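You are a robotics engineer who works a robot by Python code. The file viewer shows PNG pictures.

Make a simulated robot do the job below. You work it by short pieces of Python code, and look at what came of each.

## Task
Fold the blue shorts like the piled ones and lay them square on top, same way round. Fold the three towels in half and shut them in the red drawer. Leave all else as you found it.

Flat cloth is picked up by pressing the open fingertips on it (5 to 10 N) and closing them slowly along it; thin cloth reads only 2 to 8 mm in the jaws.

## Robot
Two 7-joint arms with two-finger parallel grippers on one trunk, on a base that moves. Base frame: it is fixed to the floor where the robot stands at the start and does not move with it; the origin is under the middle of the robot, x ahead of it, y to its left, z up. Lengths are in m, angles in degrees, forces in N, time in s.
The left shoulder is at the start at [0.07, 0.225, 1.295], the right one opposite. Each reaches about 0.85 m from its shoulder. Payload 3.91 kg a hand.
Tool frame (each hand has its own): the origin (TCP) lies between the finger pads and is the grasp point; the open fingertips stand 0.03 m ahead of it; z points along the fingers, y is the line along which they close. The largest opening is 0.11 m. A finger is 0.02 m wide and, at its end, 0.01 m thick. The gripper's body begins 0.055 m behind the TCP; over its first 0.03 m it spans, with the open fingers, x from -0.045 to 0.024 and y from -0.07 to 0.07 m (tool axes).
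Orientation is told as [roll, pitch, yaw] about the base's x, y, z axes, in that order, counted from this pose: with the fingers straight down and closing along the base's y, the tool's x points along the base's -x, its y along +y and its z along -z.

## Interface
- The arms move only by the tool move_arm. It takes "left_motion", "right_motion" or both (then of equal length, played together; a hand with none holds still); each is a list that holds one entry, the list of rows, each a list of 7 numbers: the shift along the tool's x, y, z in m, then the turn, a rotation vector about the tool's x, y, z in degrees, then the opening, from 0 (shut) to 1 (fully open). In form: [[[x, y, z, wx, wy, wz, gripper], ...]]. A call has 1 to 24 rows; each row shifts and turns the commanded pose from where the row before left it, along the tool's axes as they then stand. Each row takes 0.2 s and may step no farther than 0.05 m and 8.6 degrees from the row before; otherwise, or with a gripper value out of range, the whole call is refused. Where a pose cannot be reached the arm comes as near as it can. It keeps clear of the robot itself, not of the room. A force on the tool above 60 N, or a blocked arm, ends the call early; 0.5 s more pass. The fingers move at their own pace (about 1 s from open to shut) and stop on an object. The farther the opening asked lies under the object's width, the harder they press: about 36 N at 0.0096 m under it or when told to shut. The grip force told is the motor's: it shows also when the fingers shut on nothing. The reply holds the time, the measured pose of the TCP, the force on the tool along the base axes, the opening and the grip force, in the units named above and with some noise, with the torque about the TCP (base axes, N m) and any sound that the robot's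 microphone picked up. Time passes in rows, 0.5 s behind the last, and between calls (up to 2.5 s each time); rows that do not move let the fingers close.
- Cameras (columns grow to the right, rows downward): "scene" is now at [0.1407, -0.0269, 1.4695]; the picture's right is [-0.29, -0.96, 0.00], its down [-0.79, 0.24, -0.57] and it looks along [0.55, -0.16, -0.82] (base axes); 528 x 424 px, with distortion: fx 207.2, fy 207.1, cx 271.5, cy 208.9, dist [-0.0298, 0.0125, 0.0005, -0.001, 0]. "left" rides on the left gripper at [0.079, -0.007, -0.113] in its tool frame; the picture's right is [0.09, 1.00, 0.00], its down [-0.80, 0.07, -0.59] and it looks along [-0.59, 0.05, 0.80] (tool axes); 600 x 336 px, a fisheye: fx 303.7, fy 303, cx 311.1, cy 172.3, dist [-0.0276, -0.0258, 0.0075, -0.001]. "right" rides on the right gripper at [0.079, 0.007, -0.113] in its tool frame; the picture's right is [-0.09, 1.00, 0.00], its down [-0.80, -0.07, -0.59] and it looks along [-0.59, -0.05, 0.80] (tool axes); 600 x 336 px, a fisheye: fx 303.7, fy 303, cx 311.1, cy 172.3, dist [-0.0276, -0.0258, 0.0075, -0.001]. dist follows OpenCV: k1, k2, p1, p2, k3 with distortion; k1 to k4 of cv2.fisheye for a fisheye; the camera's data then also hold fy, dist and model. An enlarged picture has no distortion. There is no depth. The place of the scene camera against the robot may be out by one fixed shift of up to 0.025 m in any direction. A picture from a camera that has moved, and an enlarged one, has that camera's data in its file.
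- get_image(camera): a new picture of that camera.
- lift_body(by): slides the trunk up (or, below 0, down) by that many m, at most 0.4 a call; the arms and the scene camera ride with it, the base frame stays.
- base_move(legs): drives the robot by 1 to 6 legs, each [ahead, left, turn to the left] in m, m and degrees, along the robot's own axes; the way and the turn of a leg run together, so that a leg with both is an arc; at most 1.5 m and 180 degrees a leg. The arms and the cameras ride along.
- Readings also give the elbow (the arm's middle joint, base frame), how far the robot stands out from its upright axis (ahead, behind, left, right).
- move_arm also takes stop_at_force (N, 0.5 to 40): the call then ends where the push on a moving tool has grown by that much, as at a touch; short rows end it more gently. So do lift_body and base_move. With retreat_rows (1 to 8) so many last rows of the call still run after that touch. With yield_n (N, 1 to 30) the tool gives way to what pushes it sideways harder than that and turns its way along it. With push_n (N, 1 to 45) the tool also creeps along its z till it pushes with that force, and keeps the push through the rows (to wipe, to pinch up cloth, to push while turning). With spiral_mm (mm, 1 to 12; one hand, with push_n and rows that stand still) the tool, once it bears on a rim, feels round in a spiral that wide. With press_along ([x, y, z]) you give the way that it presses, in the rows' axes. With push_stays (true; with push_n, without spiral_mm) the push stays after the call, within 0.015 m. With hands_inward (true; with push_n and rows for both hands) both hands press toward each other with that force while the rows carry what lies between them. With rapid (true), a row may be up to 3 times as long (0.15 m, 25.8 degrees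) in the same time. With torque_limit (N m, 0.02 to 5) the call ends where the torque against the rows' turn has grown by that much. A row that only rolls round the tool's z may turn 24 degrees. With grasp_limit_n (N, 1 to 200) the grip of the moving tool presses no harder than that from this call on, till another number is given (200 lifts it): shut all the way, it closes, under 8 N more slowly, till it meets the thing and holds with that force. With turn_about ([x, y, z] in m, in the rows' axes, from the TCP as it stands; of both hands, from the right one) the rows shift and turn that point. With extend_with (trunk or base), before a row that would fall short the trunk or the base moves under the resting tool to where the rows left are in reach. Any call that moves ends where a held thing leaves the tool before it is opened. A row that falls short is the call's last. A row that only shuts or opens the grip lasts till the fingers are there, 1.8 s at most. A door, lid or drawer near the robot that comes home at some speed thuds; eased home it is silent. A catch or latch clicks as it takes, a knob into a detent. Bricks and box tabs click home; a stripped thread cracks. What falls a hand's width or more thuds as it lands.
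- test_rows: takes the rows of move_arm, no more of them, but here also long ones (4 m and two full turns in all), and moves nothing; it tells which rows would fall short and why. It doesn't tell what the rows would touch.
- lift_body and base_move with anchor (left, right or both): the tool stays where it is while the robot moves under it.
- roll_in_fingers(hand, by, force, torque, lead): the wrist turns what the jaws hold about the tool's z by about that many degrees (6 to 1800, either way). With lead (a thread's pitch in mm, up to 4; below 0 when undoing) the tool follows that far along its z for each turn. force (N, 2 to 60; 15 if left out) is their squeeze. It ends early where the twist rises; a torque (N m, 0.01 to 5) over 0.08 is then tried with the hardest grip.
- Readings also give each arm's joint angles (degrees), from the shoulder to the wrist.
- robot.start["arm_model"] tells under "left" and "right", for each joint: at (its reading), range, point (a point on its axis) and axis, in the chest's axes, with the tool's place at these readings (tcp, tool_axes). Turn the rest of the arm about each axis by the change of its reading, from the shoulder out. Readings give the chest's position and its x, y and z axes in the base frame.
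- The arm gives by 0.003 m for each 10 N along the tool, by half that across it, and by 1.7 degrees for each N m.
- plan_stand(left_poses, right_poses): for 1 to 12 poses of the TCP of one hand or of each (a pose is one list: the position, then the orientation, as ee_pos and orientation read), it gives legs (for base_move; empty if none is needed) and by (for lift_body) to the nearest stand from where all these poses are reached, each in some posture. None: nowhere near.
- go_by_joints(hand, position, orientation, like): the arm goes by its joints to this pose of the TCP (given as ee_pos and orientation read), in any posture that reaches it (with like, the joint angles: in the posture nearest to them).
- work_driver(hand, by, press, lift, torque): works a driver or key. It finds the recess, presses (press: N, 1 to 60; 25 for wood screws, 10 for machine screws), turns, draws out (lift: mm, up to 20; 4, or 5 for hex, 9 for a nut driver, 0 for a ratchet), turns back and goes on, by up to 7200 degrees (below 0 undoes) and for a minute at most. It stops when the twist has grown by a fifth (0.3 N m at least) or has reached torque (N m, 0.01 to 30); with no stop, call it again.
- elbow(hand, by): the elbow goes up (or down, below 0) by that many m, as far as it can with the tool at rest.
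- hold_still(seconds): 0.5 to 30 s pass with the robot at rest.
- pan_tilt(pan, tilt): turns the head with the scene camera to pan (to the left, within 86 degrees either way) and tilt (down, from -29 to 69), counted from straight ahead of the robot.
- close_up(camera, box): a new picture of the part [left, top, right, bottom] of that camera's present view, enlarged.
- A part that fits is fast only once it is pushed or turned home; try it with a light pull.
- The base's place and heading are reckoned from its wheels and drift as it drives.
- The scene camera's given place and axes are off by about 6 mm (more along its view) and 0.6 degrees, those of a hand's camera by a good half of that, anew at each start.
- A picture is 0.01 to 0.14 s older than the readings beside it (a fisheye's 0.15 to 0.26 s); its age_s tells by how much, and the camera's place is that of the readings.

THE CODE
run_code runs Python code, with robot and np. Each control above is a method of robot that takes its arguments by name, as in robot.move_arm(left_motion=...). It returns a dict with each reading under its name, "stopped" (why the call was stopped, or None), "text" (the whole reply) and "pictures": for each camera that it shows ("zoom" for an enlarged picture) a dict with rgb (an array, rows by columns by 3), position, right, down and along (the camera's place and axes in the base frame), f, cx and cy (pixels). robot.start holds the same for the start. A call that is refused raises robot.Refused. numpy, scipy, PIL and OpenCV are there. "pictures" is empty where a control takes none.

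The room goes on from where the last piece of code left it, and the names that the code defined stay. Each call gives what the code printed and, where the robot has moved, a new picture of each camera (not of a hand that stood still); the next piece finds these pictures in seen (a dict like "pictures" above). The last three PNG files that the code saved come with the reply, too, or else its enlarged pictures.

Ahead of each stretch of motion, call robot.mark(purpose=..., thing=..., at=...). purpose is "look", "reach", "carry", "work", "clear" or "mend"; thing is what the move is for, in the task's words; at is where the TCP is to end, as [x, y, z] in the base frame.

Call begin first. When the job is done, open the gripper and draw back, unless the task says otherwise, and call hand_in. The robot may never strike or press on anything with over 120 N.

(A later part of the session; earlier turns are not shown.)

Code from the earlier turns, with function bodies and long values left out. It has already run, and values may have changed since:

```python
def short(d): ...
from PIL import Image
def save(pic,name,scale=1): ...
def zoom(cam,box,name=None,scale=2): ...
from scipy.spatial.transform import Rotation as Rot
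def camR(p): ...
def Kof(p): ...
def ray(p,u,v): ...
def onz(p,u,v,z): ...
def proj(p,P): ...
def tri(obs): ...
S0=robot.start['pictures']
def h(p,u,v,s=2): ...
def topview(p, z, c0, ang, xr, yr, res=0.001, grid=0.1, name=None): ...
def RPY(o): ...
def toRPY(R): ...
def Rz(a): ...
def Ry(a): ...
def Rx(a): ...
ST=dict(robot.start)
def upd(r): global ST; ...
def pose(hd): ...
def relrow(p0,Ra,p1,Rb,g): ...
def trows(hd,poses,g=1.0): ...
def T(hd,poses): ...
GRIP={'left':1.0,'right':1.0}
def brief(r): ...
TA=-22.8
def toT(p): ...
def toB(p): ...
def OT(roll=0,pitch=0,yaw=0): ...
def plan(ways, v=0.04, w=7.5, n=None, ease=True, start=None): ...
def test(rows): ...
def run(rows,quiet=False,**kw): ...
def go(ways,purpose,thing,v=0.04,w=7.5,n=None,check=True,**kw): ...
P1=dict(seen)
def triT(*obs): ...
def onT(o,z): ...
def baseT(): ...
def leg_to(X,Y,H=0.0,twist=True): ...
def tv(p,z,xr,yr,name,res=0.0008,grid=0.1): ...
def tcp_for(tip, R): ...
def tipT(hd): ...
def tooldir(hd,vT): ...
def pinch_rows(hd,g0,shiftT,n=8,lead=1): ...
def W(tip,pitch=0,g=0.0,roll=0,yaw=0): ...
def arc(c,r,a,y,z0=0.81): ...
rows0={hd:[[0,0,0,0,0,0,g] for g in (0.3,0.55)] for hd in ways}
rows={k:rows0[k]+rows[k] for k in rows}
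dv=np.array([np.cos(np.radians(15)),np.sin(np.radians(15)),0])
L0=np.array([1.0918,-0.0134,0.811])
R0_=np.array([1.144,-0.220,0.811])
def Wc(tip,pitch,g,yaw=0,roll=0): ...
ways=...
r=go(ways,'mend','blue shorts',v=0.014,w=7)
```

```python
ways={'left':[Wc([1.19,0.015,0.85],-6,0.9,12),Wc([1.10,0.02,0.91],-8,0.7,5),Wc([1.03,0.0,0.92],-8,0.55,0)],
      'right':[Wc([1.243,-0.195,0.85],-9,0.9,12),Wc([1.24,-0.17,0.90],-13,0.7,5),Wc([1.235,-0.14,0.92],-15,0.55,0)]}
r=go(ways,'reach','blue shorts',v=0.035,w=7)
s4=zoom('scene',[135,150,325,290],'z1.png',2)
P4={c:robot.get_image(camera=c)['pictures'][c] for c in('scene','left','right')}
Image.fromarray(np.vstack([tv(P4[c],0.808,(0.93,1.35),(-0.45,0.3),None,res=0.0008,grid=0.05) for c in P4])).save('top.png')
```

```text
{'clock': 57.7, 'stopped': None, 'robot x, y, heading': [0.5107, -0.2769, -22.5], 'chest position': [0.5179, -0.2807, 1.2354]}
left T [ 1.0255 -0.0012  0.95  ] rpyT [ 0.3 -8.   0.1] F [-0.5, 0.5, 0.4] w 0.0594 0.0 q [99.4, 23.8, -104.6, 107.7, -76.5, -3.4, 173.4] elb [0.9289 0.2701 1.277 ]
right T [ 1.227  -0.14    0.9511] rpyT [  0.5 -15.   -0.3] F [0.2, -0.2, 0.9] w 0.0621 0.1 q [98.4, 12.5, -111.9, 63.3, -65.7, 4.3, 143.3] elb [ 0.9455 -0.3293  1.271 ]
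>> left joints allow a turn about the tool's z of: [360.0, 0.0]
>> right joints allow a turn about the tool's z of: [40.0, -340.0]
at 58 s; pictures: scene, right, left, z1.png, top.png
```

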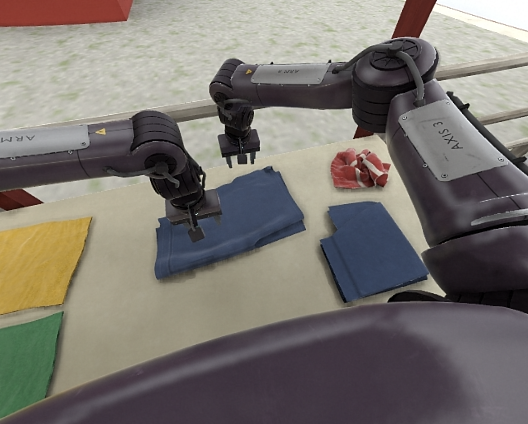

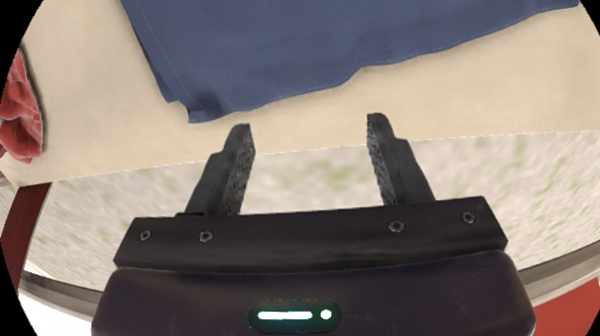

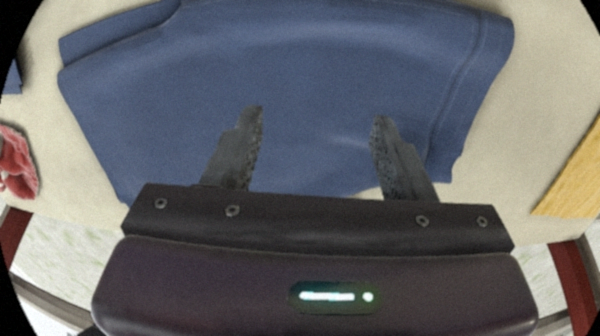

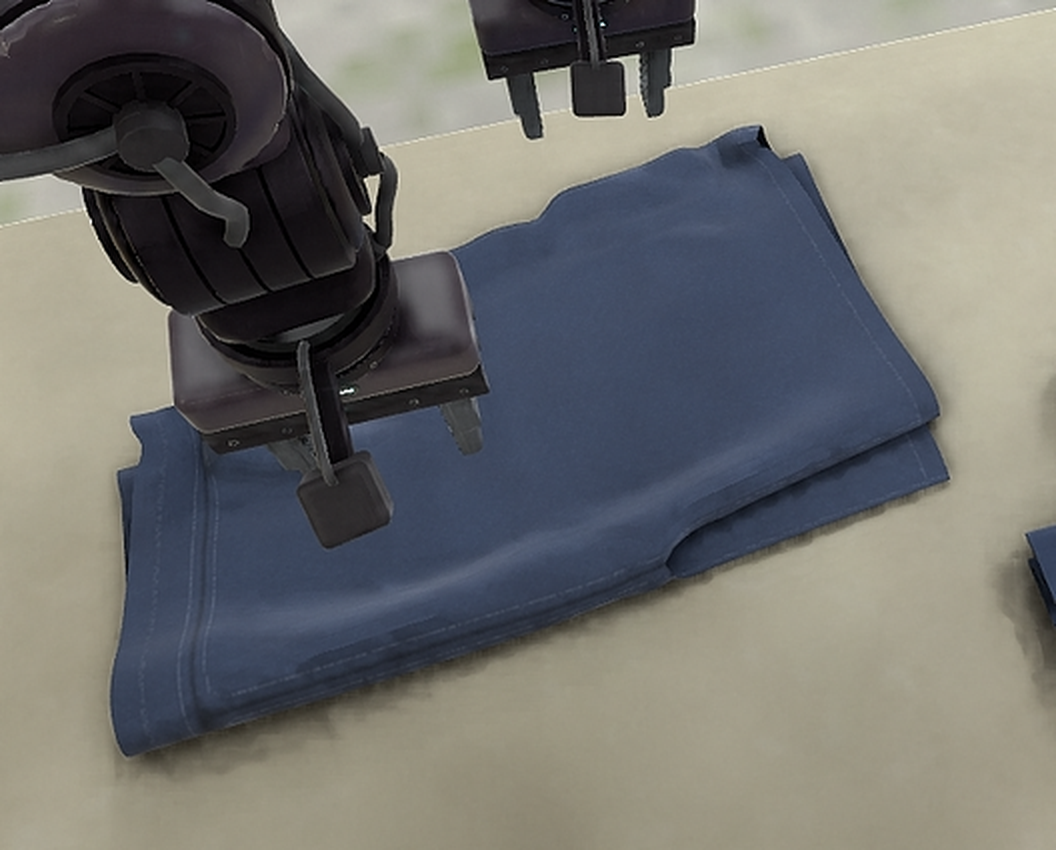

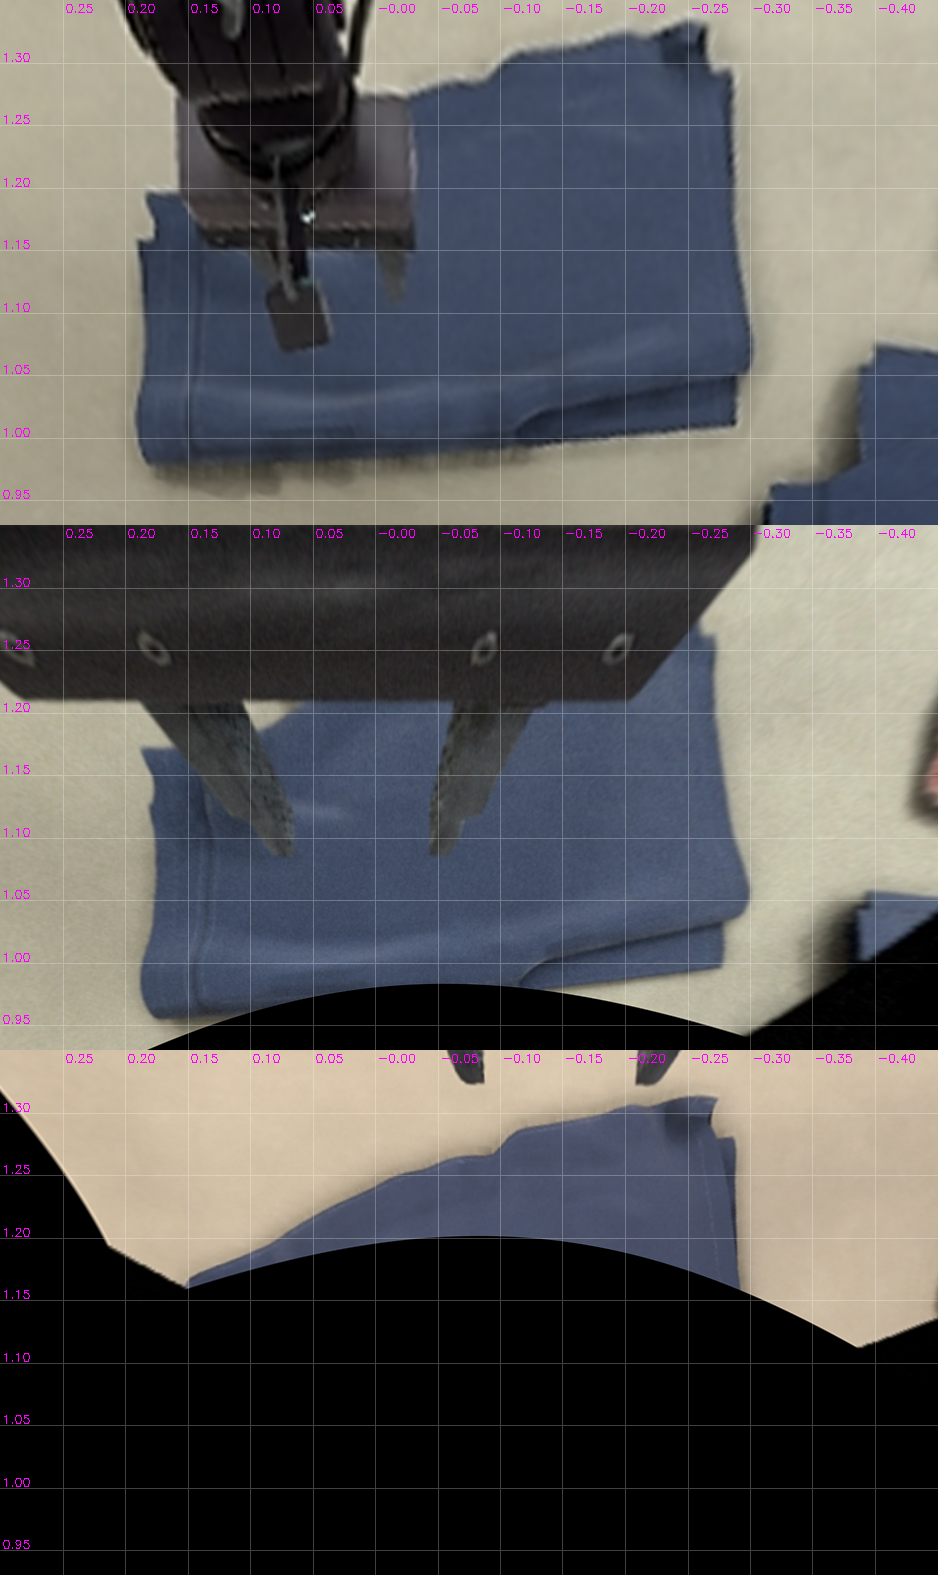

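```python
def equiv(w,stand,dz=0.0):
    (bx,by),bh=baseT()
    p,R,g=w; pT=toT(p); RT=Rz(-TA)@R
    M=Rz(bh-stand[2]); q=M@(pT-np.array([stand[0],stand[1],0]))+np.array([bx,by,-dz])
    return (toB(q),Rz(TA)@M@RT,g)
def test_at(ways,stand,dz=0.0):
    rows={hd:trows(hd,[equiv(w,stand,dz)[:2] for w in ws],0.0) for hd,ws in ways.items()}
    t=robot.test_rows(**{hd+'_motion':[x] for hd,x in rows.items()})['text']
    return t.replace('; with extend_with the robot looks for a place from which the rows are in reach','').replace(' (1 is at the shoulder)','')
def laydown(roll,pl=-10,pr=-15):
    pts=[(-0.29,1.09,0.5),(-0.36,1.03,0.7),(-0.46,0.935,0.9),(-0.565,0.84,1)]
    return {'left':[Wc([0.795,y,z],pl,0,0,roll*f) for y,z,f in pts],'right':[Wc([0.993,y,z],pr,0,0,roll*f) for y,z,f in pts]}
print(toT(laydown(30)['left'][-1][1][:,2]))
for st in ((0.36,-0.36,0),(0.36,-0.42,0),(0.42,-0.36,0),(0.42,-0.40,0),(0.40,-0.32,-15),(0.42,-0.36,-10)):
    for dz in (0,0.1):
        print(st,dz,test_at(laydown(30),st,dz))
print('leg',toT(onz(S0['right'],188/2,80/2,0)),toT(onz(S0['scene'],980/2.5,688/2.5,0)))
print('pallet',[toT(onz(P1['scene'],u,v,0.12)) for u,v in((405,222),(432,290),(497,225))])
```

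```text
[ 0.1504  0.5    -0.8529]
(0.36, -0.36, 0) 0 left hand would fall short: row 1, 2, 3, 4 (row 1: joint 5, 7 at its end; short by 0.149 m and 13.0 degrees; no clear posture reaches the last pose from here; it does with the base 0.0 m ahead and -0.3 to the left and the trunk moved by 0.15)
(0.36, -0.36, 0) 0.1 left hand would fall short: row 1, 2, 3, 4 (row 1: joint 5, 7 at its end; short by 0.062 m and 13.0 degrees; no clear posture reaches the last pose from here; it does with the base 0.0 m ahead and -0.3 to the left)
(0.36, -0.42, 0) 0 left hand would fall short: row 1, 2, 3, 4 (row 1: joint 5, 7 at its end; short by 0.153 m and 13.0 degrees; no clear posture reaches the last pose from here; it does with the base 0.0 m ahead and -0.2 to the left and the trunk moved by 0.15; it does with the tool turned by [-27.0, 11.0, -5.0] degrees about the base axes)
(0.36, -0.42, 0) 0.1 left hand would fall short: row 1, 2, 3, 4 (row 1: joint 5, 7 at its end; short by 0.078 m and 12.0 degrees; no clear posture reaches the last pose from here; it does with the base 0.0 m ahead and -0.2 to the left; it does with the tool turned by [-27.0, 11.0, -5.0] degrees about the base axes)
(0.42, -0.36, 0) 0 left hand would fall short: row 1, 2, 3, 4 (row 1: joint 5, 7 at its end; short by 0.173 m and 14.0 degrees; no clear posture reaches the last pose from here; it does with the base 0.141 m ahead and -0.141 to the left and the trunk moved by 0.15)
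right hand would fall short: row 1 (row 1: the arm would meet the other arm; short by 0.033 m and 2.0 degrees; another posture of the arm reaches the last pose)
(0.42, -0.36, 0) 0.1 left hand would fall short: row 1, 2, 3, 4 (row 1: joint 5, 7 at its end; short by 0.096 m and 14.0 degrees; no clear posture reaches the last pose from here; it does with the base 0.0 m ahead and -0.2 to the left)
right hand would fall short: row 1 (row 1: the arm would meet the other arm; short by 0.036 m and 3.0 degrees; another posture of the arm reaches the last pose)
(0.42, -0.4, 0) 0 left hand would fall short: row 1, 2, 3, 4 (row 1: joint 5, 7 at its end; short by 0.176 m and 13.0 degrees; no clear posture reaches the last pose from here; it does with the base -0.141 m ahead and -0.141 to the left)
right hand would fall short: row 1 (row 1: the arm would meet the other arm; short by 0.057 m and 3.0 degrees; another posture of the arm reaches the last pose)
(0.42, -0.4, 0) 0.1 left hand would fall short: row 1, 2, 3, 4 (row 1: joint 5, 7 at its end; short by 0.104 m and 14.0 degrees; no clear posture reaches the last pose from here; it does with the base 0.0 m ahead and -0.2 to the left)
right hand would fall short: row 1, 2 (row 1: the arm would meet the other arm; short by 0.05 m and 3.0 degrees; another posture of the arm reaches the last pose)
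(0.4, -0.32, -15) 0 left hand would fall short: row 1, 2, 3, 4 (row 1: joint 5, 7 at its end; short by 0.187 m and 22.0 degrees; no clear posture reaches the last pose from here; it does with the base 0.0 m ahead and -0.2 to the left and the trunk moved by 0.15)
right hand would fall short: row 1 (row 1: the arm would meet the other arm; short by 0.089 m and 6.0 degrees; another posture of the arm reaches the last pose)
(0.4, -0.32, -15) 0.1 left hand would fall short: row 1, 2, 3, 4 (row 1: joint 5, 7 at its end; short by 0.115 m and 21.0 degrees; no clear posture reaches the last pose from here; it does with the base 0.0 m ahead and -0.2 to the left)
right hand would fall short: row 1, 2 (row 1: the arm would meet the other arm; short by 0.079 m and 7.0 degrees; another posture of the arm reaches the last pose)
(0.42, -0.36, -10) 0 left hand would fall short: row 1, 2, 3, 4 (row 1: joint 5, 7 at its end; short by 0.194 m and 19.0 degrees; no clear posture reaches the last pose from here; it does with the base 0.0 m ahead and -0.2 to the left and the trunk moved by 0.15; it does with the tool turned by [-23.0, -14.0, -14.0] degrees about the base axes)
right hand would fall short: row 1, 2 (row 1: the arm would meet the other arm; short by 0.125 m and 8.0 degrees; another posture of the arm reaches the last pose)
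(0.42, -0.36, -10) 0.1 left hand would fall short: row 1, 2, 3, 4 (row 1: joint 5, 7 at its end; short by 0.127 m and 18.0 degrees; no clear posture reaches the last pose from here; it does with the base 0.0 m ahead and -0.2 to the left; it does with the tool turned by [-29.0, 6.0, -5.0] degrees about the base axes)
right hand would fall short: row 1, 2 (row 1: the arm would meet the other arm; short by 0.1 m and 8.0 degrees; another posture of the arm reaches the last pose)
leg [ 0.6846 -0.7631  0.    ] [ 0.6714 -0.7789  0.    ]
pallet [array([ 1.0571, -0.9049,  0.12  ]), array([ 0.5575, -0.947 ,  0.12  ]), array([ 1.1049, -1.609 ,  0.12  ])]
at 58 s; pictures: scene
```

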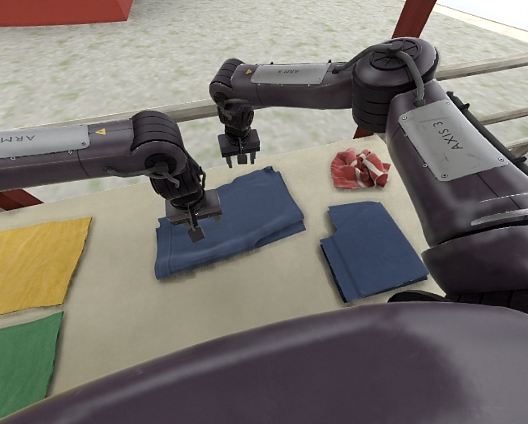

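```python
from scipy.optimize import least_squares
AM=robot.start['arm_model']
MOD={}
for hd in('left','right'):
    m=AM[hd]; ax=np.array(m['axis']); ax/=np.linalg.norm(ax,axis=1)[:,None]
    u,s,vt=np.linalg.svd(np.array(m['tool_axes']).T)
    MOD[hd]=dict(at=np.array(m['at']),lo=np.array(m['range'])[:,0],hi=np.array(m['range'])[:,1],pt=np.array(m['point']),ax=ax,tcp=np.array(m['tcp']),R=u@vt)
def rod(a,t):
    K=np.array([[0,-a[2],a[1]],[a[2],0,-a[0]],[-a[1],a[0],0]]); return np.eye(3)+np.sin(t)*K+(1-np.cos(t))*K@K
def fk(hd,q,jac=False):
    m=MOD[hd]; R=np.eye(3); t=np.zeros(3); P=[];A=[]
    for i in range(7):
        P.append(R@m['pt'][i]+t); A.append(R@m['ax'][i])
        Ri=rod(m['ax'][i],np.radians(q[i]-m['at'][i])); t=R@(m['pt'][i]-Ri@m['pt'][i])+t; R=R@Ri
    p=R@m['tcp']+t; P=np.array(P);A=np.array(A)
    if jac: return p,R@m['R'],P,np.vstack([np.cross(A,p-P).T,A.T])
    return p,R@m['R'],P
def chest_pose(): return np.array(ST['chest position']),np.array(ST['chest axes']).T
cp,cR=chest_pose()
for hd in('left','right'):
    p,R,P=fk(hd,ST[hd+'_joint angles']); print(cp+cR@p,ST[hd+'_ee_pos'],toRPY(cR@R),ST[hd+'_orientation'])
def ik(hd,p,R,q0,it=60,cen=0.0):
    m=MOD[hd]; q=np.clip(np.array(q0,float),m['lo'],m['hi']); mid=(m['lo']+m['hi'])/2; half=(m['hi']-m['lo'])/2
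    for k in range(it):
        pp,RR,P,J=fk(hd,q,True)
        e=np.r_[p-pp,0.25*Rot.from_matrix(R@RR.T).as_rotvec()]; J=J.copy(); J[3:]*=0.25
        if np.linalg.norm(e)<2e-4 and (cen==0 or k>it-15): break
        free=np.ones(7,bool)
        for _ in range(3):
            Jf=J*free; Ji=Jf.T@np.linalg.inv(Jf@Jf.T+2e-4*np.eye(6)); dq=np.degrees(Ji@e)
            if cen and k<it-15:
                g=-((q-mid)/half)**7*cen*free; dq=dq+(np.eye(7)-Ji@Jf)@g
            hit=((q>=m['hi']-1e-6)&(dq>0))|((q<=m['lo']+1e-6)&(dq<0))
            if not (hit&free).any(): break
            free&=~hit
        s=np.abs(dq).max(); dq=dq*min(1,15/max(s,1e-9)); q=np.clip(q+dq,m['lo'],m['hi'])
    pp,RR,P=fk(hd,q); err=np.linalg.norm(np.r_[p-pp,0.25*Rot.from_matrix(R@RR.T).as_rotvec()])
    return q,err,np.minimum(q-m['lo'],m['hi']-q).min(),P
def to_chest(w,stand,zc):
    M=Rz(-stand[2]); return M@(toT(w[0])-np.array([stand[0],stand[1],zc]))-np.array([0.006,-0.003,0]),M@Rz(-TA)@w[1]
SEEDS=[[0,10,-10,100,0,-90,10],[90,20,-110,80,-70,10,140],[40,45,-50,100,-40,-60,90],[60,10,0,60,0,-90,0],[90,20,-110,80,-70,10,-40],[0,10,-10,100,0,-90,-160],[40,45,-50,100,-40,-60,-90]]
def sols(hd,w,stand,zc):
    p,R=to_chest(w,stand,zc); out=[]
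    for s in SEEDS:
        q,e,mg,P=ik(hd,p,R,s,cen=15)
        if e<2e-3 and not any(np.abs(q-o[0]).max()<25 for o in out): out.append((np.round(q),round(mg),np.round(P[3],2)))
    return out
for yaw in (0,180):
  for hd,X in(('left',1.02),('right',1.218),('right',1.02),('left',1.218)):
    for zc in (1.235,1.35):
        print(yaw,hd,X,zc,sols(hd,Wc([X,-0.09,0.808],-10 if yaw==0 else 10,0,yaw),(0.578,-0.057,0),zc))
```

```text
[ 0.9421 -0.3965  0.952 ] [0.9449, -0.3985, 0.95] [  0.2627  -8.2633 -22.6893] [0.3, -8.0, -22.7]
[ 1.0745 -0.6025  0.9538] [1.0769, -0.6045, 0.9511] [  0.3808 -15.2836 -23.0105] [0.5, -15.0, -23.1]
0 left 1.02 1.235 [(array([ 12.,  -0., -44.,  97.,  10., -99.,  34.]), 16, array([ 0.14,  0.21, -0.29])), (array([ 73.,   9., -96.,  87., -78., -26., 167.]), 5, array([ 0.35,  0.25, -0.09])), (array([  9.,  -5., -33.,  96., -27., -99.,  60.]), 16, array([ 0.13,  0.19, -0.29])), (array([ 106.,   -8., -135.,   94.,  -43.,    3., -169.]), 3, array([0.35, 0.17, 0.07])), (array([  17.,    1.,  -54.,   94.,   41., -100.,   13.]), 15, array([ 0.17,  0.22, -0.28]))]
0 left 1.02 1.35 [(array([  9.,  -1., -44.,  81.,   5., -81.,  38.]), 22, array([ 0.13,  0.21, -0.29])), (array([ 37.,   7., -65.,  71., -66., -60., 124.]), 18, array([ 0.25,  0.25, -0.23])), (array([ 22.,   4., -47.,  75., -50., -75.,  95.]), 27, array([ 0.19,  0.23, -0.27])), (array([  89.,  -15., -146.,   78.,  -36.,   -1., -172.]), 0, array([ 0.35,  0.14, -0.02])), (array([  7.,  -7., -43.,  78.,  35., -79.,   9.]), 16, array([ 0.12,  0.18, -0.29]))]
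0 right 1.218 1.235 [(array([ 38., -10., -19.,  56.,  -9., -85.,  29.]), 13, array([ 0.26, -0.17, -0.22])), (array([ 75.,  -2., -89.,  32., -70., -15., 122.]), 14, array([ 0.35, -0.19, -0.08])), (array([ 52.,  -4., -29.,  40., -60., -71.,  83.]), 19, array([ 0.31, -0.2 , -0.17])), (array([ 38., -14., -20.,  54.,  24., -84.,  -0.]), 9, array([ 0.26, -0.15, -0.22]))]
0 right 1.218 1.35 [(array([ 46., -11., -24.,  25., -13., -62.,  38.]), 12, array([ 0.29, -0.16, -0.19]))]
0 right 1.02 1.235 [(array([  6.,   4., -36., 104.,   9., -99.,  28.]), 16, array([ 0.12, -0.24, -0.3 ])), (array([ 74.,  20., -97.,  96., -76., -26., 165.]), 7, array([ 0.34, -0.31, -0.08])), (array([   4.,   -2.,  -25.,  104.,  -27., -100.,   51.]), 15, array([ 0.1 , -0.21, -0.3 ])), (array([ 109.,   -0., -140.,  102.,  -39.,   -1., -172.]), 0, array([ 0.35, -0.21,  0.08])), (array([  12.,    8.,  -47.,  102.,   39., -101.,    8.]), 14, array([ 0.14, -0.25, -0.29]))]
0 right 1.02 1.35 [(array([  3.,   4., -36.,  88.,   5., -81.,  31.]), 27, array([ 0.1 , -0.23, -0.3 ])), (array([ 40.,  18., -71.,  79., -67., -52., 129.]), 17, array([ 0.26, -0.3 , -0.22])), (array([ 16.,  11., -40.,  83., -54., -75.,  92.]), 30, array([ 0.16, -0.27, -0.28])), (array([  2.,  -4., -36.,  85.,  40., -78.,  -4.]), 19, array([ 0.09, -0.19, -0.3 ]))]
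0 left 1.218 1.235 [(array([ 45., -14., -23.,  44., -17., -81.,  44.]), 9, array([ 0.28,  0.14, -0.19])), (array([  79.,  -23., -130.,   15.,  -61.,   23.,  140.]), 0, array([ 0.33,  0.1 , -0.06])), (array([ 57., -12., -32.,  30., -49., -69.,  78.]), 11, array([ 0.32,  0.16, -0.15]))]
0 left 1.218 1.35 []
180 left 1.02 1.235 [(array([   9.,   -6.,  -31.,   95.,  -34., -100., -115.]), 15, array([ 0.13,  0.18, -0.29])), (array([  86.,    5., -112.,   90.,  -67.,  -13.,   -5.]), 17, array([ 0.37,  0.23, -0.03])), (array([  26.,    1.,  -65.,   88.,   74., -106.,  170.]), 2, array([ 0.21,  0.21, -0.27]))]
180 left 1.02 1.35 [(array([ 25.,   5., -50.,  73., -56., -72., -76.]), 28, array([ 0.21,  0.24, -0.27])), (array([  62.,    5., -102.,   72.,  -62.,  -31.,  -27.]), 22, array([ 0.33,  0.23, -0.14])), (array([  5., -20., -33.,  72.,  61., -68., 154.]), 3, array([ 0.11,  0.11, -0.28])), (array([  15.,    3.,  -43.,   79.,  -30.,  -79., -108.]), 26, array([ 0.16,  0.23, -0.29]))]
180 right 1.218 1.235 [(array([ 52.,  -4., -29.,  40., -60., -71., -97.]), 19, array([ 0.31, -0.2 , -0.17])), (array([  80.,   -3., -106.,   36.,  -66.,   -0.,  -48.]), 18, array([ 0.36, -0.19, -0.06])), (array([ 44., -22., -11.,  43.,  55., -75., 148.]), 1, array([ 0.27, -0.11, -0.18]))]
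180 right 1.218 1.35 [(array([  51.,  -10.,  -33.,   18.,  -26.,  -56., -127.]), 13, array([ 0.31, -0.16, -0.17])), (array([ 53., -21.,   6.,  10.,  32., -50., 165.]), 2, array([ 0.3 , -0.12, -0.15]))]
180 right 1.02 1.235 [(array([   3.,   -4.,  -22.,  103.,  -37., -100., -122.]), 15, array([ 0.1 , -0.19, -0.3 ])), (array([  86.,   17., -112.,   98.,  -66.,  -17.,   -9.]), 18, array([ 0.36, -0.29, -0.03])), (array([  22.,   10.,  -59.,   97.,   72., -106.,  167.]), 5, array([ 0.19, -0.26, -0.27]))]
180 right 1.02 1.35 [(array([ 19.,  12., -42.,  82., -58., -73., -82.]), 26, array([ 0.18, -0.27, -0.28])), (array([  63.,   17., -103.,   81.,  -60.,  -31.,  -30.]), 24, array([ 0.32, -0.29, -0.14])), (array([  1., -15., -28.,  81.,  62., -70., 147.]), 8, array([ 0.09, -0.14, -0.29])), (array([  10.,    8.,  -35.,   86.,  -36.,  -79., -109.]), 31, array([ 0.13, -0.26, -0.29]))]
180 left 1.218 1.235 [(array([  58.,  -12.,  -33.,   29.,  -51.,  -68., -100.]), 11, array([ 0.32,  0.16, -0.14])), (array([  80.,  -21., -131.,   18.,  -59.,   24.,  -37.]), 2, array([ 0.33,  0.1 , -0.06]))]
180 left 1.218 1.35 []
at 58 s; pictures: none, as the robot has not moved
```

```python
def track(hd,ws,stand,zc,seeds=SEEDS[:4],q0=None):
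    best=None
    for s in ([q0] if q0 is not None else seeds):
        q=np.array(s,float); worst=1e3; emax=0; qs=[]
        for w in ws:
            p,R=to_chest(w,stand,zc); q,e,mg,P=ik(hd,p,R,q,it=40,cen=15); worst=min(worst,mg); emax=max(emax,e); qs.append(np.round(q))
        sc=worst if emax<2e-3 else -emax*1000
        if best is None or sc>best[0]: best=(round(sc,1),qs)
    return best
import itertools,time
t0=time.time()
res=[]
for roll in (0,15,30):
  for st in ((0.40,-0.38,0),(0.34,-0.5,0),(0.45,-0.40,10),(0.34,-0.55,15),(0.5,-0.38,0)):
    for zc in (1.3,1.38):
        ld=laydown(roll)
        a_=track('left',ld['left'],st,zc,SEEDS[:3]); b_=track('right',ld['right'],st,zc,SEEDS[:3])
        print(roll,st,zc,a_[0],b_[0],a_[1][0],a_[1][-1])
print(time.time()-t0)
```

```text
0 (0.4, -0.38, 0) 1.3 -40.4 5.8 [111.  37. -96. 123. -84.  10. 172.] [ 47. -20. -70.  54. -82. -61. 149.]
0 (0.4, -0.38, 0) 1.38 -24.2 6.3 [ 93.  37. -94. 122. -84.  -7. 172.] [ 35. -17. -68.  50. -51. -67. 117.]
0 (0.34, -0.5, 0) 1.3 2.1 -76.7 [ 126.   51. -117.  120.  -76.   11.  156.] [ 64.   2. -89.  73. -78. -34. 157.]
0 (0.34, -0.5, 0) 1.38 9.2 -70.5 [ 108.   53. -111.  118.  -75.   -3.  154.] [ 45.   1. -74.  62. -65. -52. 130.]
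0 (0.45, -0.4, 10) 1.3 -43.4 0.0 [109.  31. -92. 126. -84.  11. 172.] [ 35. -23. -69.  61. -84. -73. 145.]
0 (0.45, -0.4, 10) 1.38 -26.1 5.1 [   0.   11.  -38.  134.    8. -115.   22.] [ 15. -17. -71.  64.   0. -80.  61.]
0 (0.34, -0.55, 15) 1.3 9.1 -10.5 [ 120.   35. -114.  106.  -72.   14.  144.] [ 64.  -8. -91.  66. -75. -32. 144.]
0 (0.34, -0.55, 15) 1.38 12.3 -7.8 [ 105.   37. -110.  104.  -71.    2.  142.] [ 48.  -8. -81.  54. -62. -47. 120.]
0 (0.5, -0.38, 0) 1.3 -90.7 -6.6 [107.  50. -88. 141. -84.  14. 172.] [ 50. -18. -89.  69. -84. -50. 172.]
0 (0.5, -0.38, 0) 1.38 -27.9 4.1 [ -11.   16.  -35.  144.   -0. -115.   38.] [ 13.  -9. -72.  74.  -2. -84.  74.]
15 (0.4, -0.38, 0) 1.3 -56.3 8.6 [ 118.   29. -104.  118.  -84.   15.  172.] [  27.  -23.  -65.   59.    1. -100.   65.]
15 (0.4, -0.38, 0) 1.38 -39.8 9.8 [  -0.    7.  -27.  130.  -11. -115.   38.] [ 27. -23. -66.  47.  -9. -86.  75.]
15 (0.34, -0.5, 0) 1.3 -14.9 -62.6 [ 130.   42. -122.  119.  -77.   12.  162.] [  73.  -16. -106.   55.  -84.  -21.  167.]
15 (0.34, -0.5, 0) 1.38 0.3 -48.7 [ 113.   44. -118.  117.  -76.   -2.  161.] [ 46. -14. -70.  41. -71. -66. 130.]
15 (0.45, -0.4, 10) 1.3 -60.6 0.0 [116.  23. -98. 121. -84.  15. 172.] [  22.  -23.  -76.   65.    3. -102.   64.]
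15 (0.45, -0.4, 10) 1.38 -39.2 8.9 [   4.   15.  -43.  133.    5. -115.   31.] [ 21. -23. -76.  54. -11. -89.  78.]
15 (0.34, -0.55, 15) 1.3 -4.2 2.1 [ 123.   28. -117.  105.  -74.   13.  149.] [ 66. -23. -97.  48. -84. -35. 149.]
15 (0.34, -0.55, 15) 1.38 5.0 3.2 [ 109.   30. -114.  104.  -73.    0.  148.] [ 37. -18. -66.  44. -48. -77.  96.]
15 (0.5, -0.38, 0) 1.3 -101.6 0.0 [  -8.   14.  -34.  144.   -9. -115.   44.] [  20.  -19.  -77.   71.    7. -107.   70.]
15 (0.5, -0.38, 0) 1.38 -41.4 7.8 [ -11.   20.  -37.  144.   -7. -115.   48.] [ 18. -21. -77.  57.   1. -94.  76.]
30 (0.4, -0.38, 0) 1.3 -62.6 11.2 [ 124.   18. -110.  113.  -84.   21.  172.] [  29.  -23.  -69.   57.   -5. -107.   73.]
30 (0.4, -0.38, 0) 1.38 -57.1 13.4 [   9.   21.  -41.  128.    8. -115.   36.] [ 27. -23. -73.  47.   5. -95.  67.]
30 (0.34, -0.5, 0) 1.3 -41.0 -26.7 [ 132.   33. -126.  117.  -78.   13.  166.] [  77.  -23. -119.   52.  -84.  -10.  171.]
30 (0.34, -0.5, 0) 1.38 -14.1 -37.1 [ 116.   34. -123.  115.  -78.   -1.  168.] [ 36. -21. -61.  35. -24. -92.  83.]
30 (0.45, -0.4, 10) 1.3 -100.5 3.2 [   8.   20.  -44.  139.    4. -115.   33.] [  25.  -23.  -83.   63.    8. -108.   63.]
30 (0.45, -0.4, 10) 1.38 -58.6 9.6 [  10.   21.  -50.  131.    6. -115.   36.] [ 22. -23. -84.  54.   4. -97.  68.]
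30 (0.34, -0.55, 15) 1.3 0.0 5.9 [ 126.   21. -121.  105.  -75.   13.  154.] [  34.  -22.  -65.   51.  -21. -103.   71.]
30 (0.34, -0.55, 15) 1.38 -12.3 8.1 [ 112.   22. -119.  103.  -75.    0.  154.] [ 32. -23. -73.  40.  -4. -90.  60.]
30 (0.5, -0.38, 0) 1.3 -114.8 1.0 [   1.   27.  -44.  144.    5. -115.   45.] [  24.  -23.  -83.   63.   14. -114.   66.]
30 (0.5, -0.38, 0) 1.38 -61.5 7.7 [  -8.   27.  -41.  144.   -6. -115.   53.] [  20.  -23.  -77.   53.   -9. -101.   86.]
5.329271554946899
at 58 s; pictures: none, as the robot has not moved
```

```python
def laydown(roll,pl=-10,pr=-15):
    pts=[(-0.30,1.085,0.4),(-0.43,0.965,0.8),(-0.565,0.84,1)]
    return {'left':[Wc([0.795,y,z],pl,0,0,roll*f) for y,z,f in pts],'right':[Wc([0.993,y,z],pr,0,0,roll*f) for y,z,f in pts]}
t0=time.time();res=[]
for Xs,Ys,H,zc in itertools.product((0.25,0.31,0.37),(-0.45,-0.52,-0.6),(0,15,30),(1.3,1.36,1.42)):
    if np.hypot(Xs-0.68,Ys+0.77)<0.39: continue
    st=(Xs,Ys,H)
    ld=laydown(25,-22,-22)
    a_=track('left',ld['left'],st,zc,SEEDS[:2]); b_=track('right',ld['right'],st,zc,SEEDS[:2])
    res.append((min(a_[0],b_[0]),st,zc,a_,b_))
res.sort(key=lambda x:-x[0])
for x in res[:10]: print(x[:3],x[3][0],x[4][0],x[3][1][0],x[3][1][-1],x[4][1][0],x[4][1][-1])
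print(time.time()-t0)
```

```text
(np.float64(2.8), (0.37, -0.52, 15), 1.36) 2.8 9.0 [  13.   11.  -30.  125.    1. -112.   16.] [ 31. -18. -85.  55.   0. -92.  70.] [ 85.  -1. -80.  51. -75. -25. 149.] [ 41.  45. -67.  75. -34. -13. 106.]
(np.float64(0.0), (0.31, -0.6, 30), 1.3) 0.0 14.3 [  34.   -5.  -29.  101.    6. -111.   -4.] [ 36. -23. -82.  54.   2. -89.  52.] [ 58.  -9. -17.  56.  10. -92.  36.] [ 18.  -6.  34.  80. -36. -69.  27.]
(np.float64(-2.2), (0.31, -0.45, 0), 1.36) -2.2 0.8 [  15.   15.  -27.  122.    3. -114.   26.] [ 38. -23. -72.  37.  -5. -87.  76.] [ 66. -22. -25.  31. -37. -71.  70.] [ 48.   8. -25.  25. -47. -26.  50.]
(np.float64(-2.4), (0.37, -0.52, 15), 1.42) -2.4 15.0 [   7.   15.  -31.  121.    1. -102.   20.] [ 29. -23. -88.  39.  -1. -80.  74.] [ 75.  -1. -74.  48. -69. -35. 140.] [ 38.  38. -67.  62. -29.  -9.  99.]
(np.float64(-3.4), (0.31, -0.52, 15), 1.3) -3.4 9.1 [ 119.   24. -112.  108.  -74.   -2.  159.] [ 38. -22. -73.  51. -19. -93.  78.] [ 96. -14. -93.  21. -73.  -4. 138.] [ 54.  43. -71.  68. -42.  -8. 110.]
(np.float64(-3.8), (0.37, -0.45, 0), 1.42) -3.8 10.3 [   3.   24.  -32.  130.    4. -106.   35.] [ 31. -23. -79.  35.  -3. -83.  82.] [ 77. -13. -80.  41. -65. -27. 132.] [ 49.  22. -76.  43. -34.   1.  91.]
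(np.float64(-6.6), (0.37, -0.45, 0), 1.36) -6.6 10.4 [   6.   19.  -28.  134.    0. -115.   32.] [ 31. -17. -77.  52.  -1. -95.  78.] [ 86. -13. -83.  44. -71. -20. 139.] [ 52.  30. -75.  59. -39.  -5.  98.]
(np.float64(-8.3), (0.31, -0.52, 15), 1.36) -8.3 11.1 [  21.    7.  -29.  113.    2. -109.   14.] [ 35. -23. -79.  43.  -4. -84.  69.] [ 88. -12. -84.  22. -68. -15. 133.] [ 49.  37. -70.  57. -37.  -5. 103.]
(np.float64(-11.5), (0.31, -0.6, 30), 1.36) -11.5 14.7 [ 102.   17. -106.   92.  -69.  -11.  136.] [ 34. -23. -85.  46.  -2. -79.  59.] [ 53.  -8. -17.  55.   8. -85.  39.] [ 15.   2.  27.  70. -36. -56.  33.]
(np.float64(-12.7), (0.31, -0.6, 15), 1.3) -3.0 -12.7 [  24.    4.  -14.  115.   -0. -115.    0.] [ 35.  -6. -75.  70.   3. -96.  56.] [ 82. -23. -21.  13. -32. -69.  75.] [ 36.  20. -28.  60. -50. -36.  82.]
6.255991220474243
at 58 s; pictures: none, as the robot has not moved
```

```python
def laydown2(near,roll,pn,pf):
    far='right' if near=='left' else 'left'
    pts=[(-0.30,1.08,0.0),(-0.43,0.965,0.5),(-0.565,0.84,1),(-0.61,0.85,0.5)]
    return {near:[Wc([0.795,y,z],pn,0,0,roll*f) for y,z,f in pts],far:[Wc([0.993,y,z],pf,0,0,roll*f) for y,z,f in pts]}
t0=time.time()
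for near,grid in (('left',itertools.product((0.3,0.34,0.38),(-0.48,-0.53,-0.58),(5,15,25),(1.33,1.38,1.43))),('right',itertools.product((0.3,0.36,0.42,0.48),(-0.25,-0.33,-0.41,-0.5),(0,-15,-30),(1.33,1.38,1.43)))):
    res=[]
    for Xs,Ys,H,zc in grid:
        if np.hypot(Xs-0.68,Ys+0.77)<0.385: continue
        st=(Xs,Ys,H); ld=laydown2(near,8,-20,-20)
        a_=track('left',ld['left'],st,zc,SEEDS[:2]); b_=track('right',ld['right'],st,zc,SEEDS[:2])
        res.append((min(a_[0],b_[0]),st,zc,a_,b_))
    res.sort(key=lambda x:-x[0])
    for x in res[:6]: print(near,x[:3],x[3][0],x[4][0],x[3][1][0],x[3][1][-1],x[4][1][0],x[4][1][-1])
print(time.time()-t0)
```

```text
left (np.float64(8.0), (0.34, -0.58, 25), 1.33) 8.0 9.7 [ 106.   32. -104.  104.  -68.   -3.  138.] [ 36. -15. -72.  64. -47. -73.  95.] [ 60. -13. -26.  48.   8. -95.  43.] [ 10.   7.   5.  85. -11. -76.  31.]
left (np.float64(8.0), (0.34, -0.58, 25), 1.38) 8.0 10.0 [  16.   -5.  -19.  108.    7. -105.  -12.] [ 23. -15. -71.  61.  -0. -72.  49.] [ 56. -13. -27.  46.   6. -89.  47.] [ 11.  11.   0.  76. -16. -67.  39.]
left (np.float64(5.1), (0.34, -0.58, 25), 1.43) 5.1 10.1 [ 11.  -6. -17. 105.   1. -97.  -9.] [ 25. -18. -75.  48.  -4. -63.  56.] [ 55. -13. -28.  40.   3. -83.  50.] [ 14.  15.  -7.  66. -17. -57.  47.]
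left (np.float64(4.9), (0.38, -0.48, 15), 1.38) 4.9 12.7 [   5.    4.  -27.  125.    4. -109.    9.] [ 24. -18. -78.  58.  -2. -76.  66.] [ 43. -10. -34.  69.  11. -98.  38.] [  6.   7.   5.  82. -18. -67.  28.]
left (np.float64(4.8), (0.34, -0.53, 15), 1.43) 6.4 4.8 [  87.   40. -100.  109.  -67.  -22.  141.] [ 33. -17. -79.  47. -21. -63.  84.] [ 56. -18. -31.  37.  -6. -80.  54.] [ 23.  16. -19.  57. -25. -52.  53.]
left (np.float64(4.5), (0.34, -0.53, 15), 1.38) 9.1 4.5 [  98.   39. -103.  113.  -69.  -14.  147.] [ 35. -14. -76.  57. -35. -69.  95.] [ 57. -19. -29.  43.  -2. -87.  50.] [ 19.  13.  -9.  69. -25. -63.  47.]
right (np.float64(11.0), (0.48, -0.33, -30), 1.43) 13.2 11.0 [ -10.   15.   -3.  129.   12. -102.   27.] [ 38. -10. -49.  34.  -4. -66.  80.] [  16.   -5.  -78.  109.   -1. -104.   50.] [ -7.  15. -22.  94. -31. -57.  25.]
right (np.float64(7.9), (0.48, -0.41, -15), 1.43) 10.5 7.9 [  -4.    9.   -6.  123.    7. -100.   16.] [ 35. -12. -56.  38.  -5. -65.  75.] [  20.   -8.  -79.  104.    3. -107.   63.] [-10.  33. -38. 104. -18. -54.  50.]
right (np.float64(6.5), (0.48, -0.41, -30), 1.43) 10.8 6.5 [-17.   6.  13. 133.  14. -99.   7.] [ 22.   3. -44.  61.  11. -73.  61.] [  18.  -17.  -85.   97.   -1. -103.   57.] [ -1.  21. -45.  95. -22. -57.  40.]
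right (np.float64(5.5), (0.42, -0.33, -30), 1.38) 5.5 7.3 [   5.   12.    3.  122.    8. -109.   21.] [ 43.  -9. -41.  34.  -5. -69.  73.] [  21.  -15.  -71.  102.    5. -108.   38.] [ -2.   3. -16.  92. -31. -68.  17.]
right (np.float64(4.8), (0.42, -0.41, -15), 1.38) 7.8 4.8 [  11.    7.   -3.  115.    6. -107.   12.] [ 42. -14. -49.  35.  -8. -67.  71.] [  25.  -15.  -71.   99.    8. -110.   51.] [-13.  11. -19. 105. -20. -67.  26.]
right (np.float64(3.3), (0.48, -0.33, -30), 1.38) 3.9 3.3 [  -5.   15.   -1.  133.    9. -111.   27.] [ 34.  -6. -46.  50.  -1. -77.  75.] [  17.   -9.  -76.  113.    1. -112.   47.] [-12.   6. -12. 103. -35. -67.  18.]
21.294166088104248
at 58 s; pictures: none, as the robot has not moved
```

```python
def gbj(hd,w,like,purpose,thing):
    robot.mark(purpose=purpose,thing=thing,at=[float(x) for x in w[0]])
    r=upd(robot.go_by_joints(hand=hd,position=[float(x) for x in w[0]],orientation=[float(x) for x in toRPY(w[1])],like=[float(x) for x in like]))
    return r
def cur_stand():
    (bx,by),bh=baseT(); return (bx,by,bh)
wl=W([1.015,-0.09,0.885],-20,0.55);wr=W([1.213,-0.09,0.885],-20,0.55)
sl=sols('left',wl,cur_stand(),1.235);sr=sols('right',wr,cur_stand(),1.235);print(sl,sr,sep='\n')
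r=gbj('right',wr,sr[0][0],'reach','blue shorts');brief(r)
r=gbj('left',wl,sl[0][0],'reach','blue shorts');brief(r)
```

```text
[(array([  18.,    5.,  -51.,  109.,    7., -104.,   44.]), 11, array([ 0.17,  0.24, -0.28])), (array([ 116.,   -6., -128.,  106.,  -51.,   -4., -162.]), 10, array([0.34, 0.18, 0.12]))]
[(array([ 33.,  -6., -24.,  75.,   2., -90.,  23.]), 17, array([ 0.25, -0.18, -0.24])), (array([ 81.,  11., -89.,  62., -72., -22., 137.]), 12, array([ 0.36, -0.26, -0.04])), (array([ 41.,  -5., -18.,  67., -58., -87.,  76.]), 18, array([ 0.28, -0.19, -0.21])), (array([ 36., -10., -29.,  71.,  42., -89., -11.]), 13, array([ 0.25, -0.16, -0.23]))]
{'clock': 61.0, 'stopped': None, 'robot x, y, heading': [0.5107, -0.2769, -22.5], 'chest position': [0.5174, -0.2801, 1.2346]}
left T [ 1.0254 -0.0008  0.95  ] rpyT [ 0.3 -8.   0.1] F [-1.2, 0.2, -0.7] w 0.0594 0.1 q [99.7, 23.7, -104.9, 107.6, -76.2, -3.1, 173.4] elb [0.9289 0.2701 1.278 ]
right T [ 1.2075 -0.0898  0.9149] rpyT [  0.  -20.1   0.3] F [1.8, -0.4, 1.0] w 0.0621 0.0 q [32.9, -5.8, -24.2, 77.3, -1.7, -91.1, 26.4] elb [ 0.8274 -0.2445  0.995 ]
Traceback (most recent call last):
  File "code41", line 11, in <module>
    r=gbj('left',wl,sl[0][0],'reach','blue shorts');brief(r)
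  File "code41", line 4, in gbj
    r=upd(robot.go_by_joints(hand=hd,position=[float(x) for x in w[0]],orientation=[float(x) for x in toRPY(w[1])],like=[float(x) for x in like]))
          ~~~~~~~~~~~~~~~~~~^^^^^^^^^^^^^^^^^^^^^^^^^^^^^^^^^^^^^^^^^^^^^^^^^^^^^^^^^^^^^^^^^^^^^^^^^^^^^^^^^^^^^^^^^^^^^^^^^^^^^^^^^^^^^^^^^^^^^
Refused: it found no way there; nothing moved
at 61 s; pictures: scene, right
```

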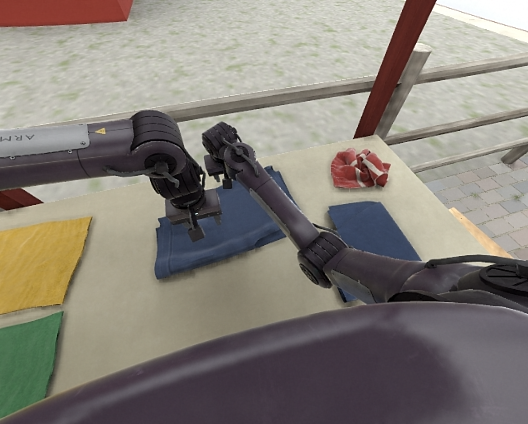

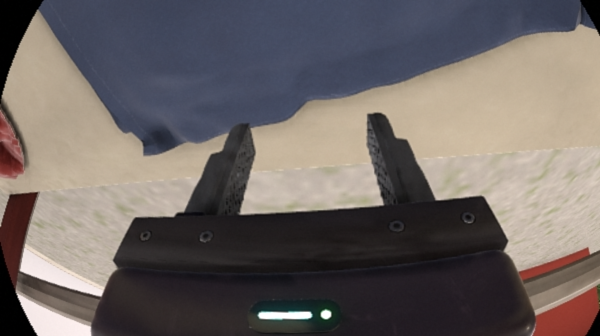

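```python
robot.mark(purpose='reach',thing='blue shorts',at=list(ST['left_ee_pos']))
r=upd(robot.elbow(hand='left',by=-0.3));brief(r)
def clean(t): return t.replace('; with extend_with the robot looks for a place from which the rows are in reach','').replace(' (1 is at the shoulder)','')
def test_seq(seq):
    # seq: list of (ways{hand:w},stand,zc)
    zc0=ST['chest position'][2]
    hs=list(seq[0][0])
    rows={hd:trows(hd,[equiv(w[hd],st,zc-zc0)[:2] for w,st,zc in seq],0.0) for hd in hs}
    return clean(robot.test_rows(**{hd+'_motion':[x] for hd,x in rows.items()})['text'])
def pair(X,Y,z,roll=0,pl=-20,pr=-20,yaw=0):
    return {'left':W([X,Y,z],pl,0,roll,yaw),'right':W([X+0.198*np.cos(np.radians(yaw)),Y+0.198*np.sin(np.radians(yaw)),z],pr,0,roll,yaw)}
cs=cur_stand();zc=ST['chest position'][2]
print(test_seq([(pair(1.02,-0.09,z),cs,zc) for z in (0.87,0.84,0.808)]))
print(test_seq([(pair(1.02,-0.09,z,pl=-10,pr=-10),cs,zc) for z in (0.87,0.84,0.808)]))
print(test_seq([(pair(1.02,-0.09,z,pl=-25,pr=-10),cs,zc) for z in (0.87,0.84,0.808)]))
```

```text
{'clock': 61.9, 'stopped': None, 'robot x, y, heading': [0.5107, -0.2769, -22.5], 'chest position': [0.5176, -0.2802, 1.2344]}
left T [ 1.0254 -0.0005  0.95  ] rpyT [ 0.3 -8.   0.1] F [-1.7, -0.4, -0.8] w 0.0594 0.0 q [91.2, 25.2, -95.1, 106.3, -84.3, -8.4, 171.0] elb [0.9294 0.2768 1.239 ]
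right T [ 1.2079 -0.0897  0.9151] rpyT [ -0.1 -20.1   0.2] F [-0.3, 0.5, -2.6] w 0.0621 0.0 q [33.0, -5.8, -24.2, 77.3, -1.7, -91.1, 26.5] elb [ 0.8274 -0.2445  0.995 ]
>> left hand out of reach, approached as far as the arm can: row 1
left hand would fall short: row 1, 2 (row 1: joint 5, 7 at its end; short by 0.076 m and 9.0 degrees; another posture of the arm reaches the last pose)
left hand would fall short: row 1, 2, 3 (row 1: the arm would meet the other arm; short by 0.033 m and 1.0 degrees; the last pose is in reach with the trunk moved by 0.05 m)
left hand would fall short: row 1, 2 (row 1: joint 5, 7 at its end; short by 0.081 m and 13.0 degrees; another posture of the arm reaches the last pose)
at 62 s; pictures: scene
```

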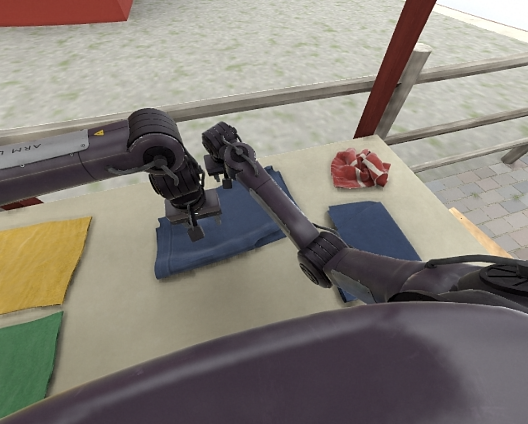

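```python
def spheres(hd,q):
    p,R,P=fk(hd,q); S=[]
    def seg(a,b,r,n):
        for t in np.linspace(0,1,n): S.append(np.r_[a+(b-a)*t,r])
    seg(P[2],P[3],0.06,5); seg(P[3],P[4],0.042,8); seg(P[4],P[5],0.05,3); seg(P[5],p-0.11*R[:,2],0.045,3)
    seg(p+R@[-0.01,-0.045,-0.08],p+R@[-0.01,0.045,-0.08],0.037,4); S.append(np.r_[p+R@[0.079,0,-0.118],0.028]); S.append(np.r_[p,0.025])
    return np.array(S)
def clear(ql,qr):
    A=spheres('left',ql);B=spheres('right',qr)
    return (np.linalg.norm(A[:,None,:3]-B[None,:,:3],axis=2)-A[:,None,3]-B[None,:,3]).min()
def evalseq(seq,ql,qr,verbose=False):
    ml=mr=1e3;cl=1
    for w,st,zc in seq:
        ql,el,a,_=ik('left',*to_chest(w['left'],st,zc),ql,it=35,cen=15); qr,er,b,_=ik('right',*to_chest(w['right'],st,zc),qr,it=35,cen=15)
        if el>2e-3:a=-el*1000
        if er>2e-3:b=-er*1000
        c=clear(ql,qr); ml=min(ml,a);mr=min(mr,b);cl=min(cl,c)
        if verbose: print(np.round(ql),round(a),np.round(qr),round(b),round(c,3))
    return round(ml,1),round(mr,1),round(cl,3)
QD=[10,0,-35,100,0,-90,30];QU=[81,11,-89,62,-72,-22,137]
print('now, right down',evalseq([(pair(1.02,-0.09,0.808),cs,1.235)],QD,ST['right_joint angles'],True))
print('now, right up',evalseq([(pair(1.02,-0.09,0.808),cs,1.235)],QD,QU,True))
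for st in ((0.578,-0.15,10),(0.578,-0.22,15),(0.578,-0.28,25),(0.56,-0.33,30)):
    for zc in (1.235,1.3): print(st,zc,evalseq([(pair(1.02,-0.09,0.808),st,zc)],QD,ST['right_joint angles']))
def ldseq(st,zc,pl,pr,roll=8):
    return [(pair(0.795,y,z,roll*f,pl,pr),st,zc) for y,z,f in [(-0.30,1.08,0.0),(-0.43,0.965,0.5),(-0.565,0.84,1),(-0.60,0.85,0.5)]]
for nm,q0 in(('down',QD),('up',QU)):
    res=[]
    for Xs,Ys,H,zc,pp in itertools.product((0.26,0.31,0.36),(-0.5,-0.57,-0.64),(10,20,30),(1.33,1.39),((-25,-15),)):
        if np.hypot(Xs-0.68,Ys+0.77)<0.37: continue
        e=evalseq(ldseq((Xs,Ys,H),zc,*pp),QD,q0); res.append((min(e[0],e[1],e[2]*400),(Xs,Ys,H),zc,pp,e))
    res.sort(key=lambda x:-x[0])
    for x in res[:5]: print(nm,x)
for x,y in((0.22,0.22),(0.2,0.2),(0.25,0.0),(0.3,0),(0.33,0),(0.0,0.3),(0.0,0.34),(0.25,0.25)):
    print(x,y,[robot.plan_stand(left_poses=[[float(v) for v in toB(np.r_[np.array(cs[:2])+[x,y],z])]+[0,0,TA+90*(y<0.29)]])['text'].replace('\n',' ') for z in(0.2,)])
```

```text
[ 14.   8. -53. 101.   7. -92.  45.] 23 [ 32.  -5. -26.  66.  -6. -79.  32.] 18 0.003
now, right down (np.float64(23.3), np.float64(18.2), np.float64(0.003))
[ 14.   8. -53. 101.   7. -92.  45.] 23 [ 69.   8. -82.  52. -63. -31. 124.] 21 0.038
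now, right up (np.float64(23.3), np.float64(20.5), np.float64(0.038))
(0.578, -0.15, 10) 1.235 (np.float64(26.1), np.float64(19.4), np.float64(0.024))
(0.578, -0.15, 10) 1.3 (np.float64(31.7), np.float64(19.1), np.float64(0.027))
(0.578, -0.22, 15) 1.235 (np.float64(27.8), np.float64(17.5), np.float64(0.037))
(0.578, -0.22, 15) 1.3 (np.float64(30.7), np.float64(16.6), np.float64(0.038))
(0.578, -0.28, 25) 1.235 (np.float64(22.3), np.float64(20.9), np.float64(0.038))
(0.578, -0.28, 25) 1.3 (np.float64(25.3), np.float64(19.7), np.float64(0.038))
(0.56, -0.33, 30) 1.235 (np.float64(17.5), np.float64(19.9), np.float64(0.038))
(0.56, -0.33, 30) 1.3 (np.float64(21.2), np.float64(17.9), np.float64(0.038))
down (np.float64(3.8), (0.36, -0.57, 20), 1.39, (-25, -15), (np.float64(15.2), np.float64(3.8), np.float64(0.032)))
down (np.float64(1.6), (0.36, -0.57, 20), 1.33, (-25, -15), (np.float64(5.1), np.float64(3.1), np.float64(0.004)))
down (np.float64(0.9), (0.36, -0.5, 10), 1.39, (-25, -15), (np.float64(14.2), np.float64(0.9), np.float64(0.015)))
down (np.float64(0.0), (0.31, -0.57, 30), 1.39, (-25, -15), (np.float64(0.0), np.float64(14.9), np.float64(0.0)))
down (np.float64(-0.8), (0.36, -0.57, 30), 1.39, (-25, -15), (np.float64(8.1), np.float64(15.9), np.float64(-0.002)))
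up (np.float64(5.4), (0.36, -0.57, 20), 1.39, (-25, -15), (np.float64(15.2), np.float64(5.4), np.float64(0.057)))
up (np.float64(4.6), (0.36, -0.57, 20), 1.33, (-25, -15), (np.float64(5.1), np.float64(4.6), np.float64(0.057)))
up (np.float64(3.5), (0.36, -0.57, 30), 1.39, (-25, -15), (np.float64(8.1), np.float64(3.5), np.float64(0.057)))
up (np.float64(3.3), (0.36, -0.5, 20), 1.39, (-25, -15), (np.float64(4.8), np.float64(3.3), np.float64(0.057)))
up (np.float64(2.9), (0.31, -0.57, 30), 1.33, (-25, -15), (np.float64(2.9), np.float64(12.8), np.float64(0.051)))
0.22 0.22 ['legs: [[-0.15, 0.0, 0.0]] by: -0.5']
0.2 0.2 ['legs: [[-0.15, 0.0, 0.0]] by: -0.4']
0.25 0.0 ['legs: [[-0.15, 0.0, 0.0]] by: -0.5']
0.3 0 ['legs: [[-0.15, 0.0, 0.0]] by: -0.6']
0.33 0 ['legs: [] by: -0.5']
0.0 0.3 ['legs: [[-0.15, 0.0, 0.0]] by: -0.4']
0.0 0.34 ['legs: [] by: -0.4']
0.25 0.25 ['legs: [] by: -0.4']
at 62 s; pictures: scene
```

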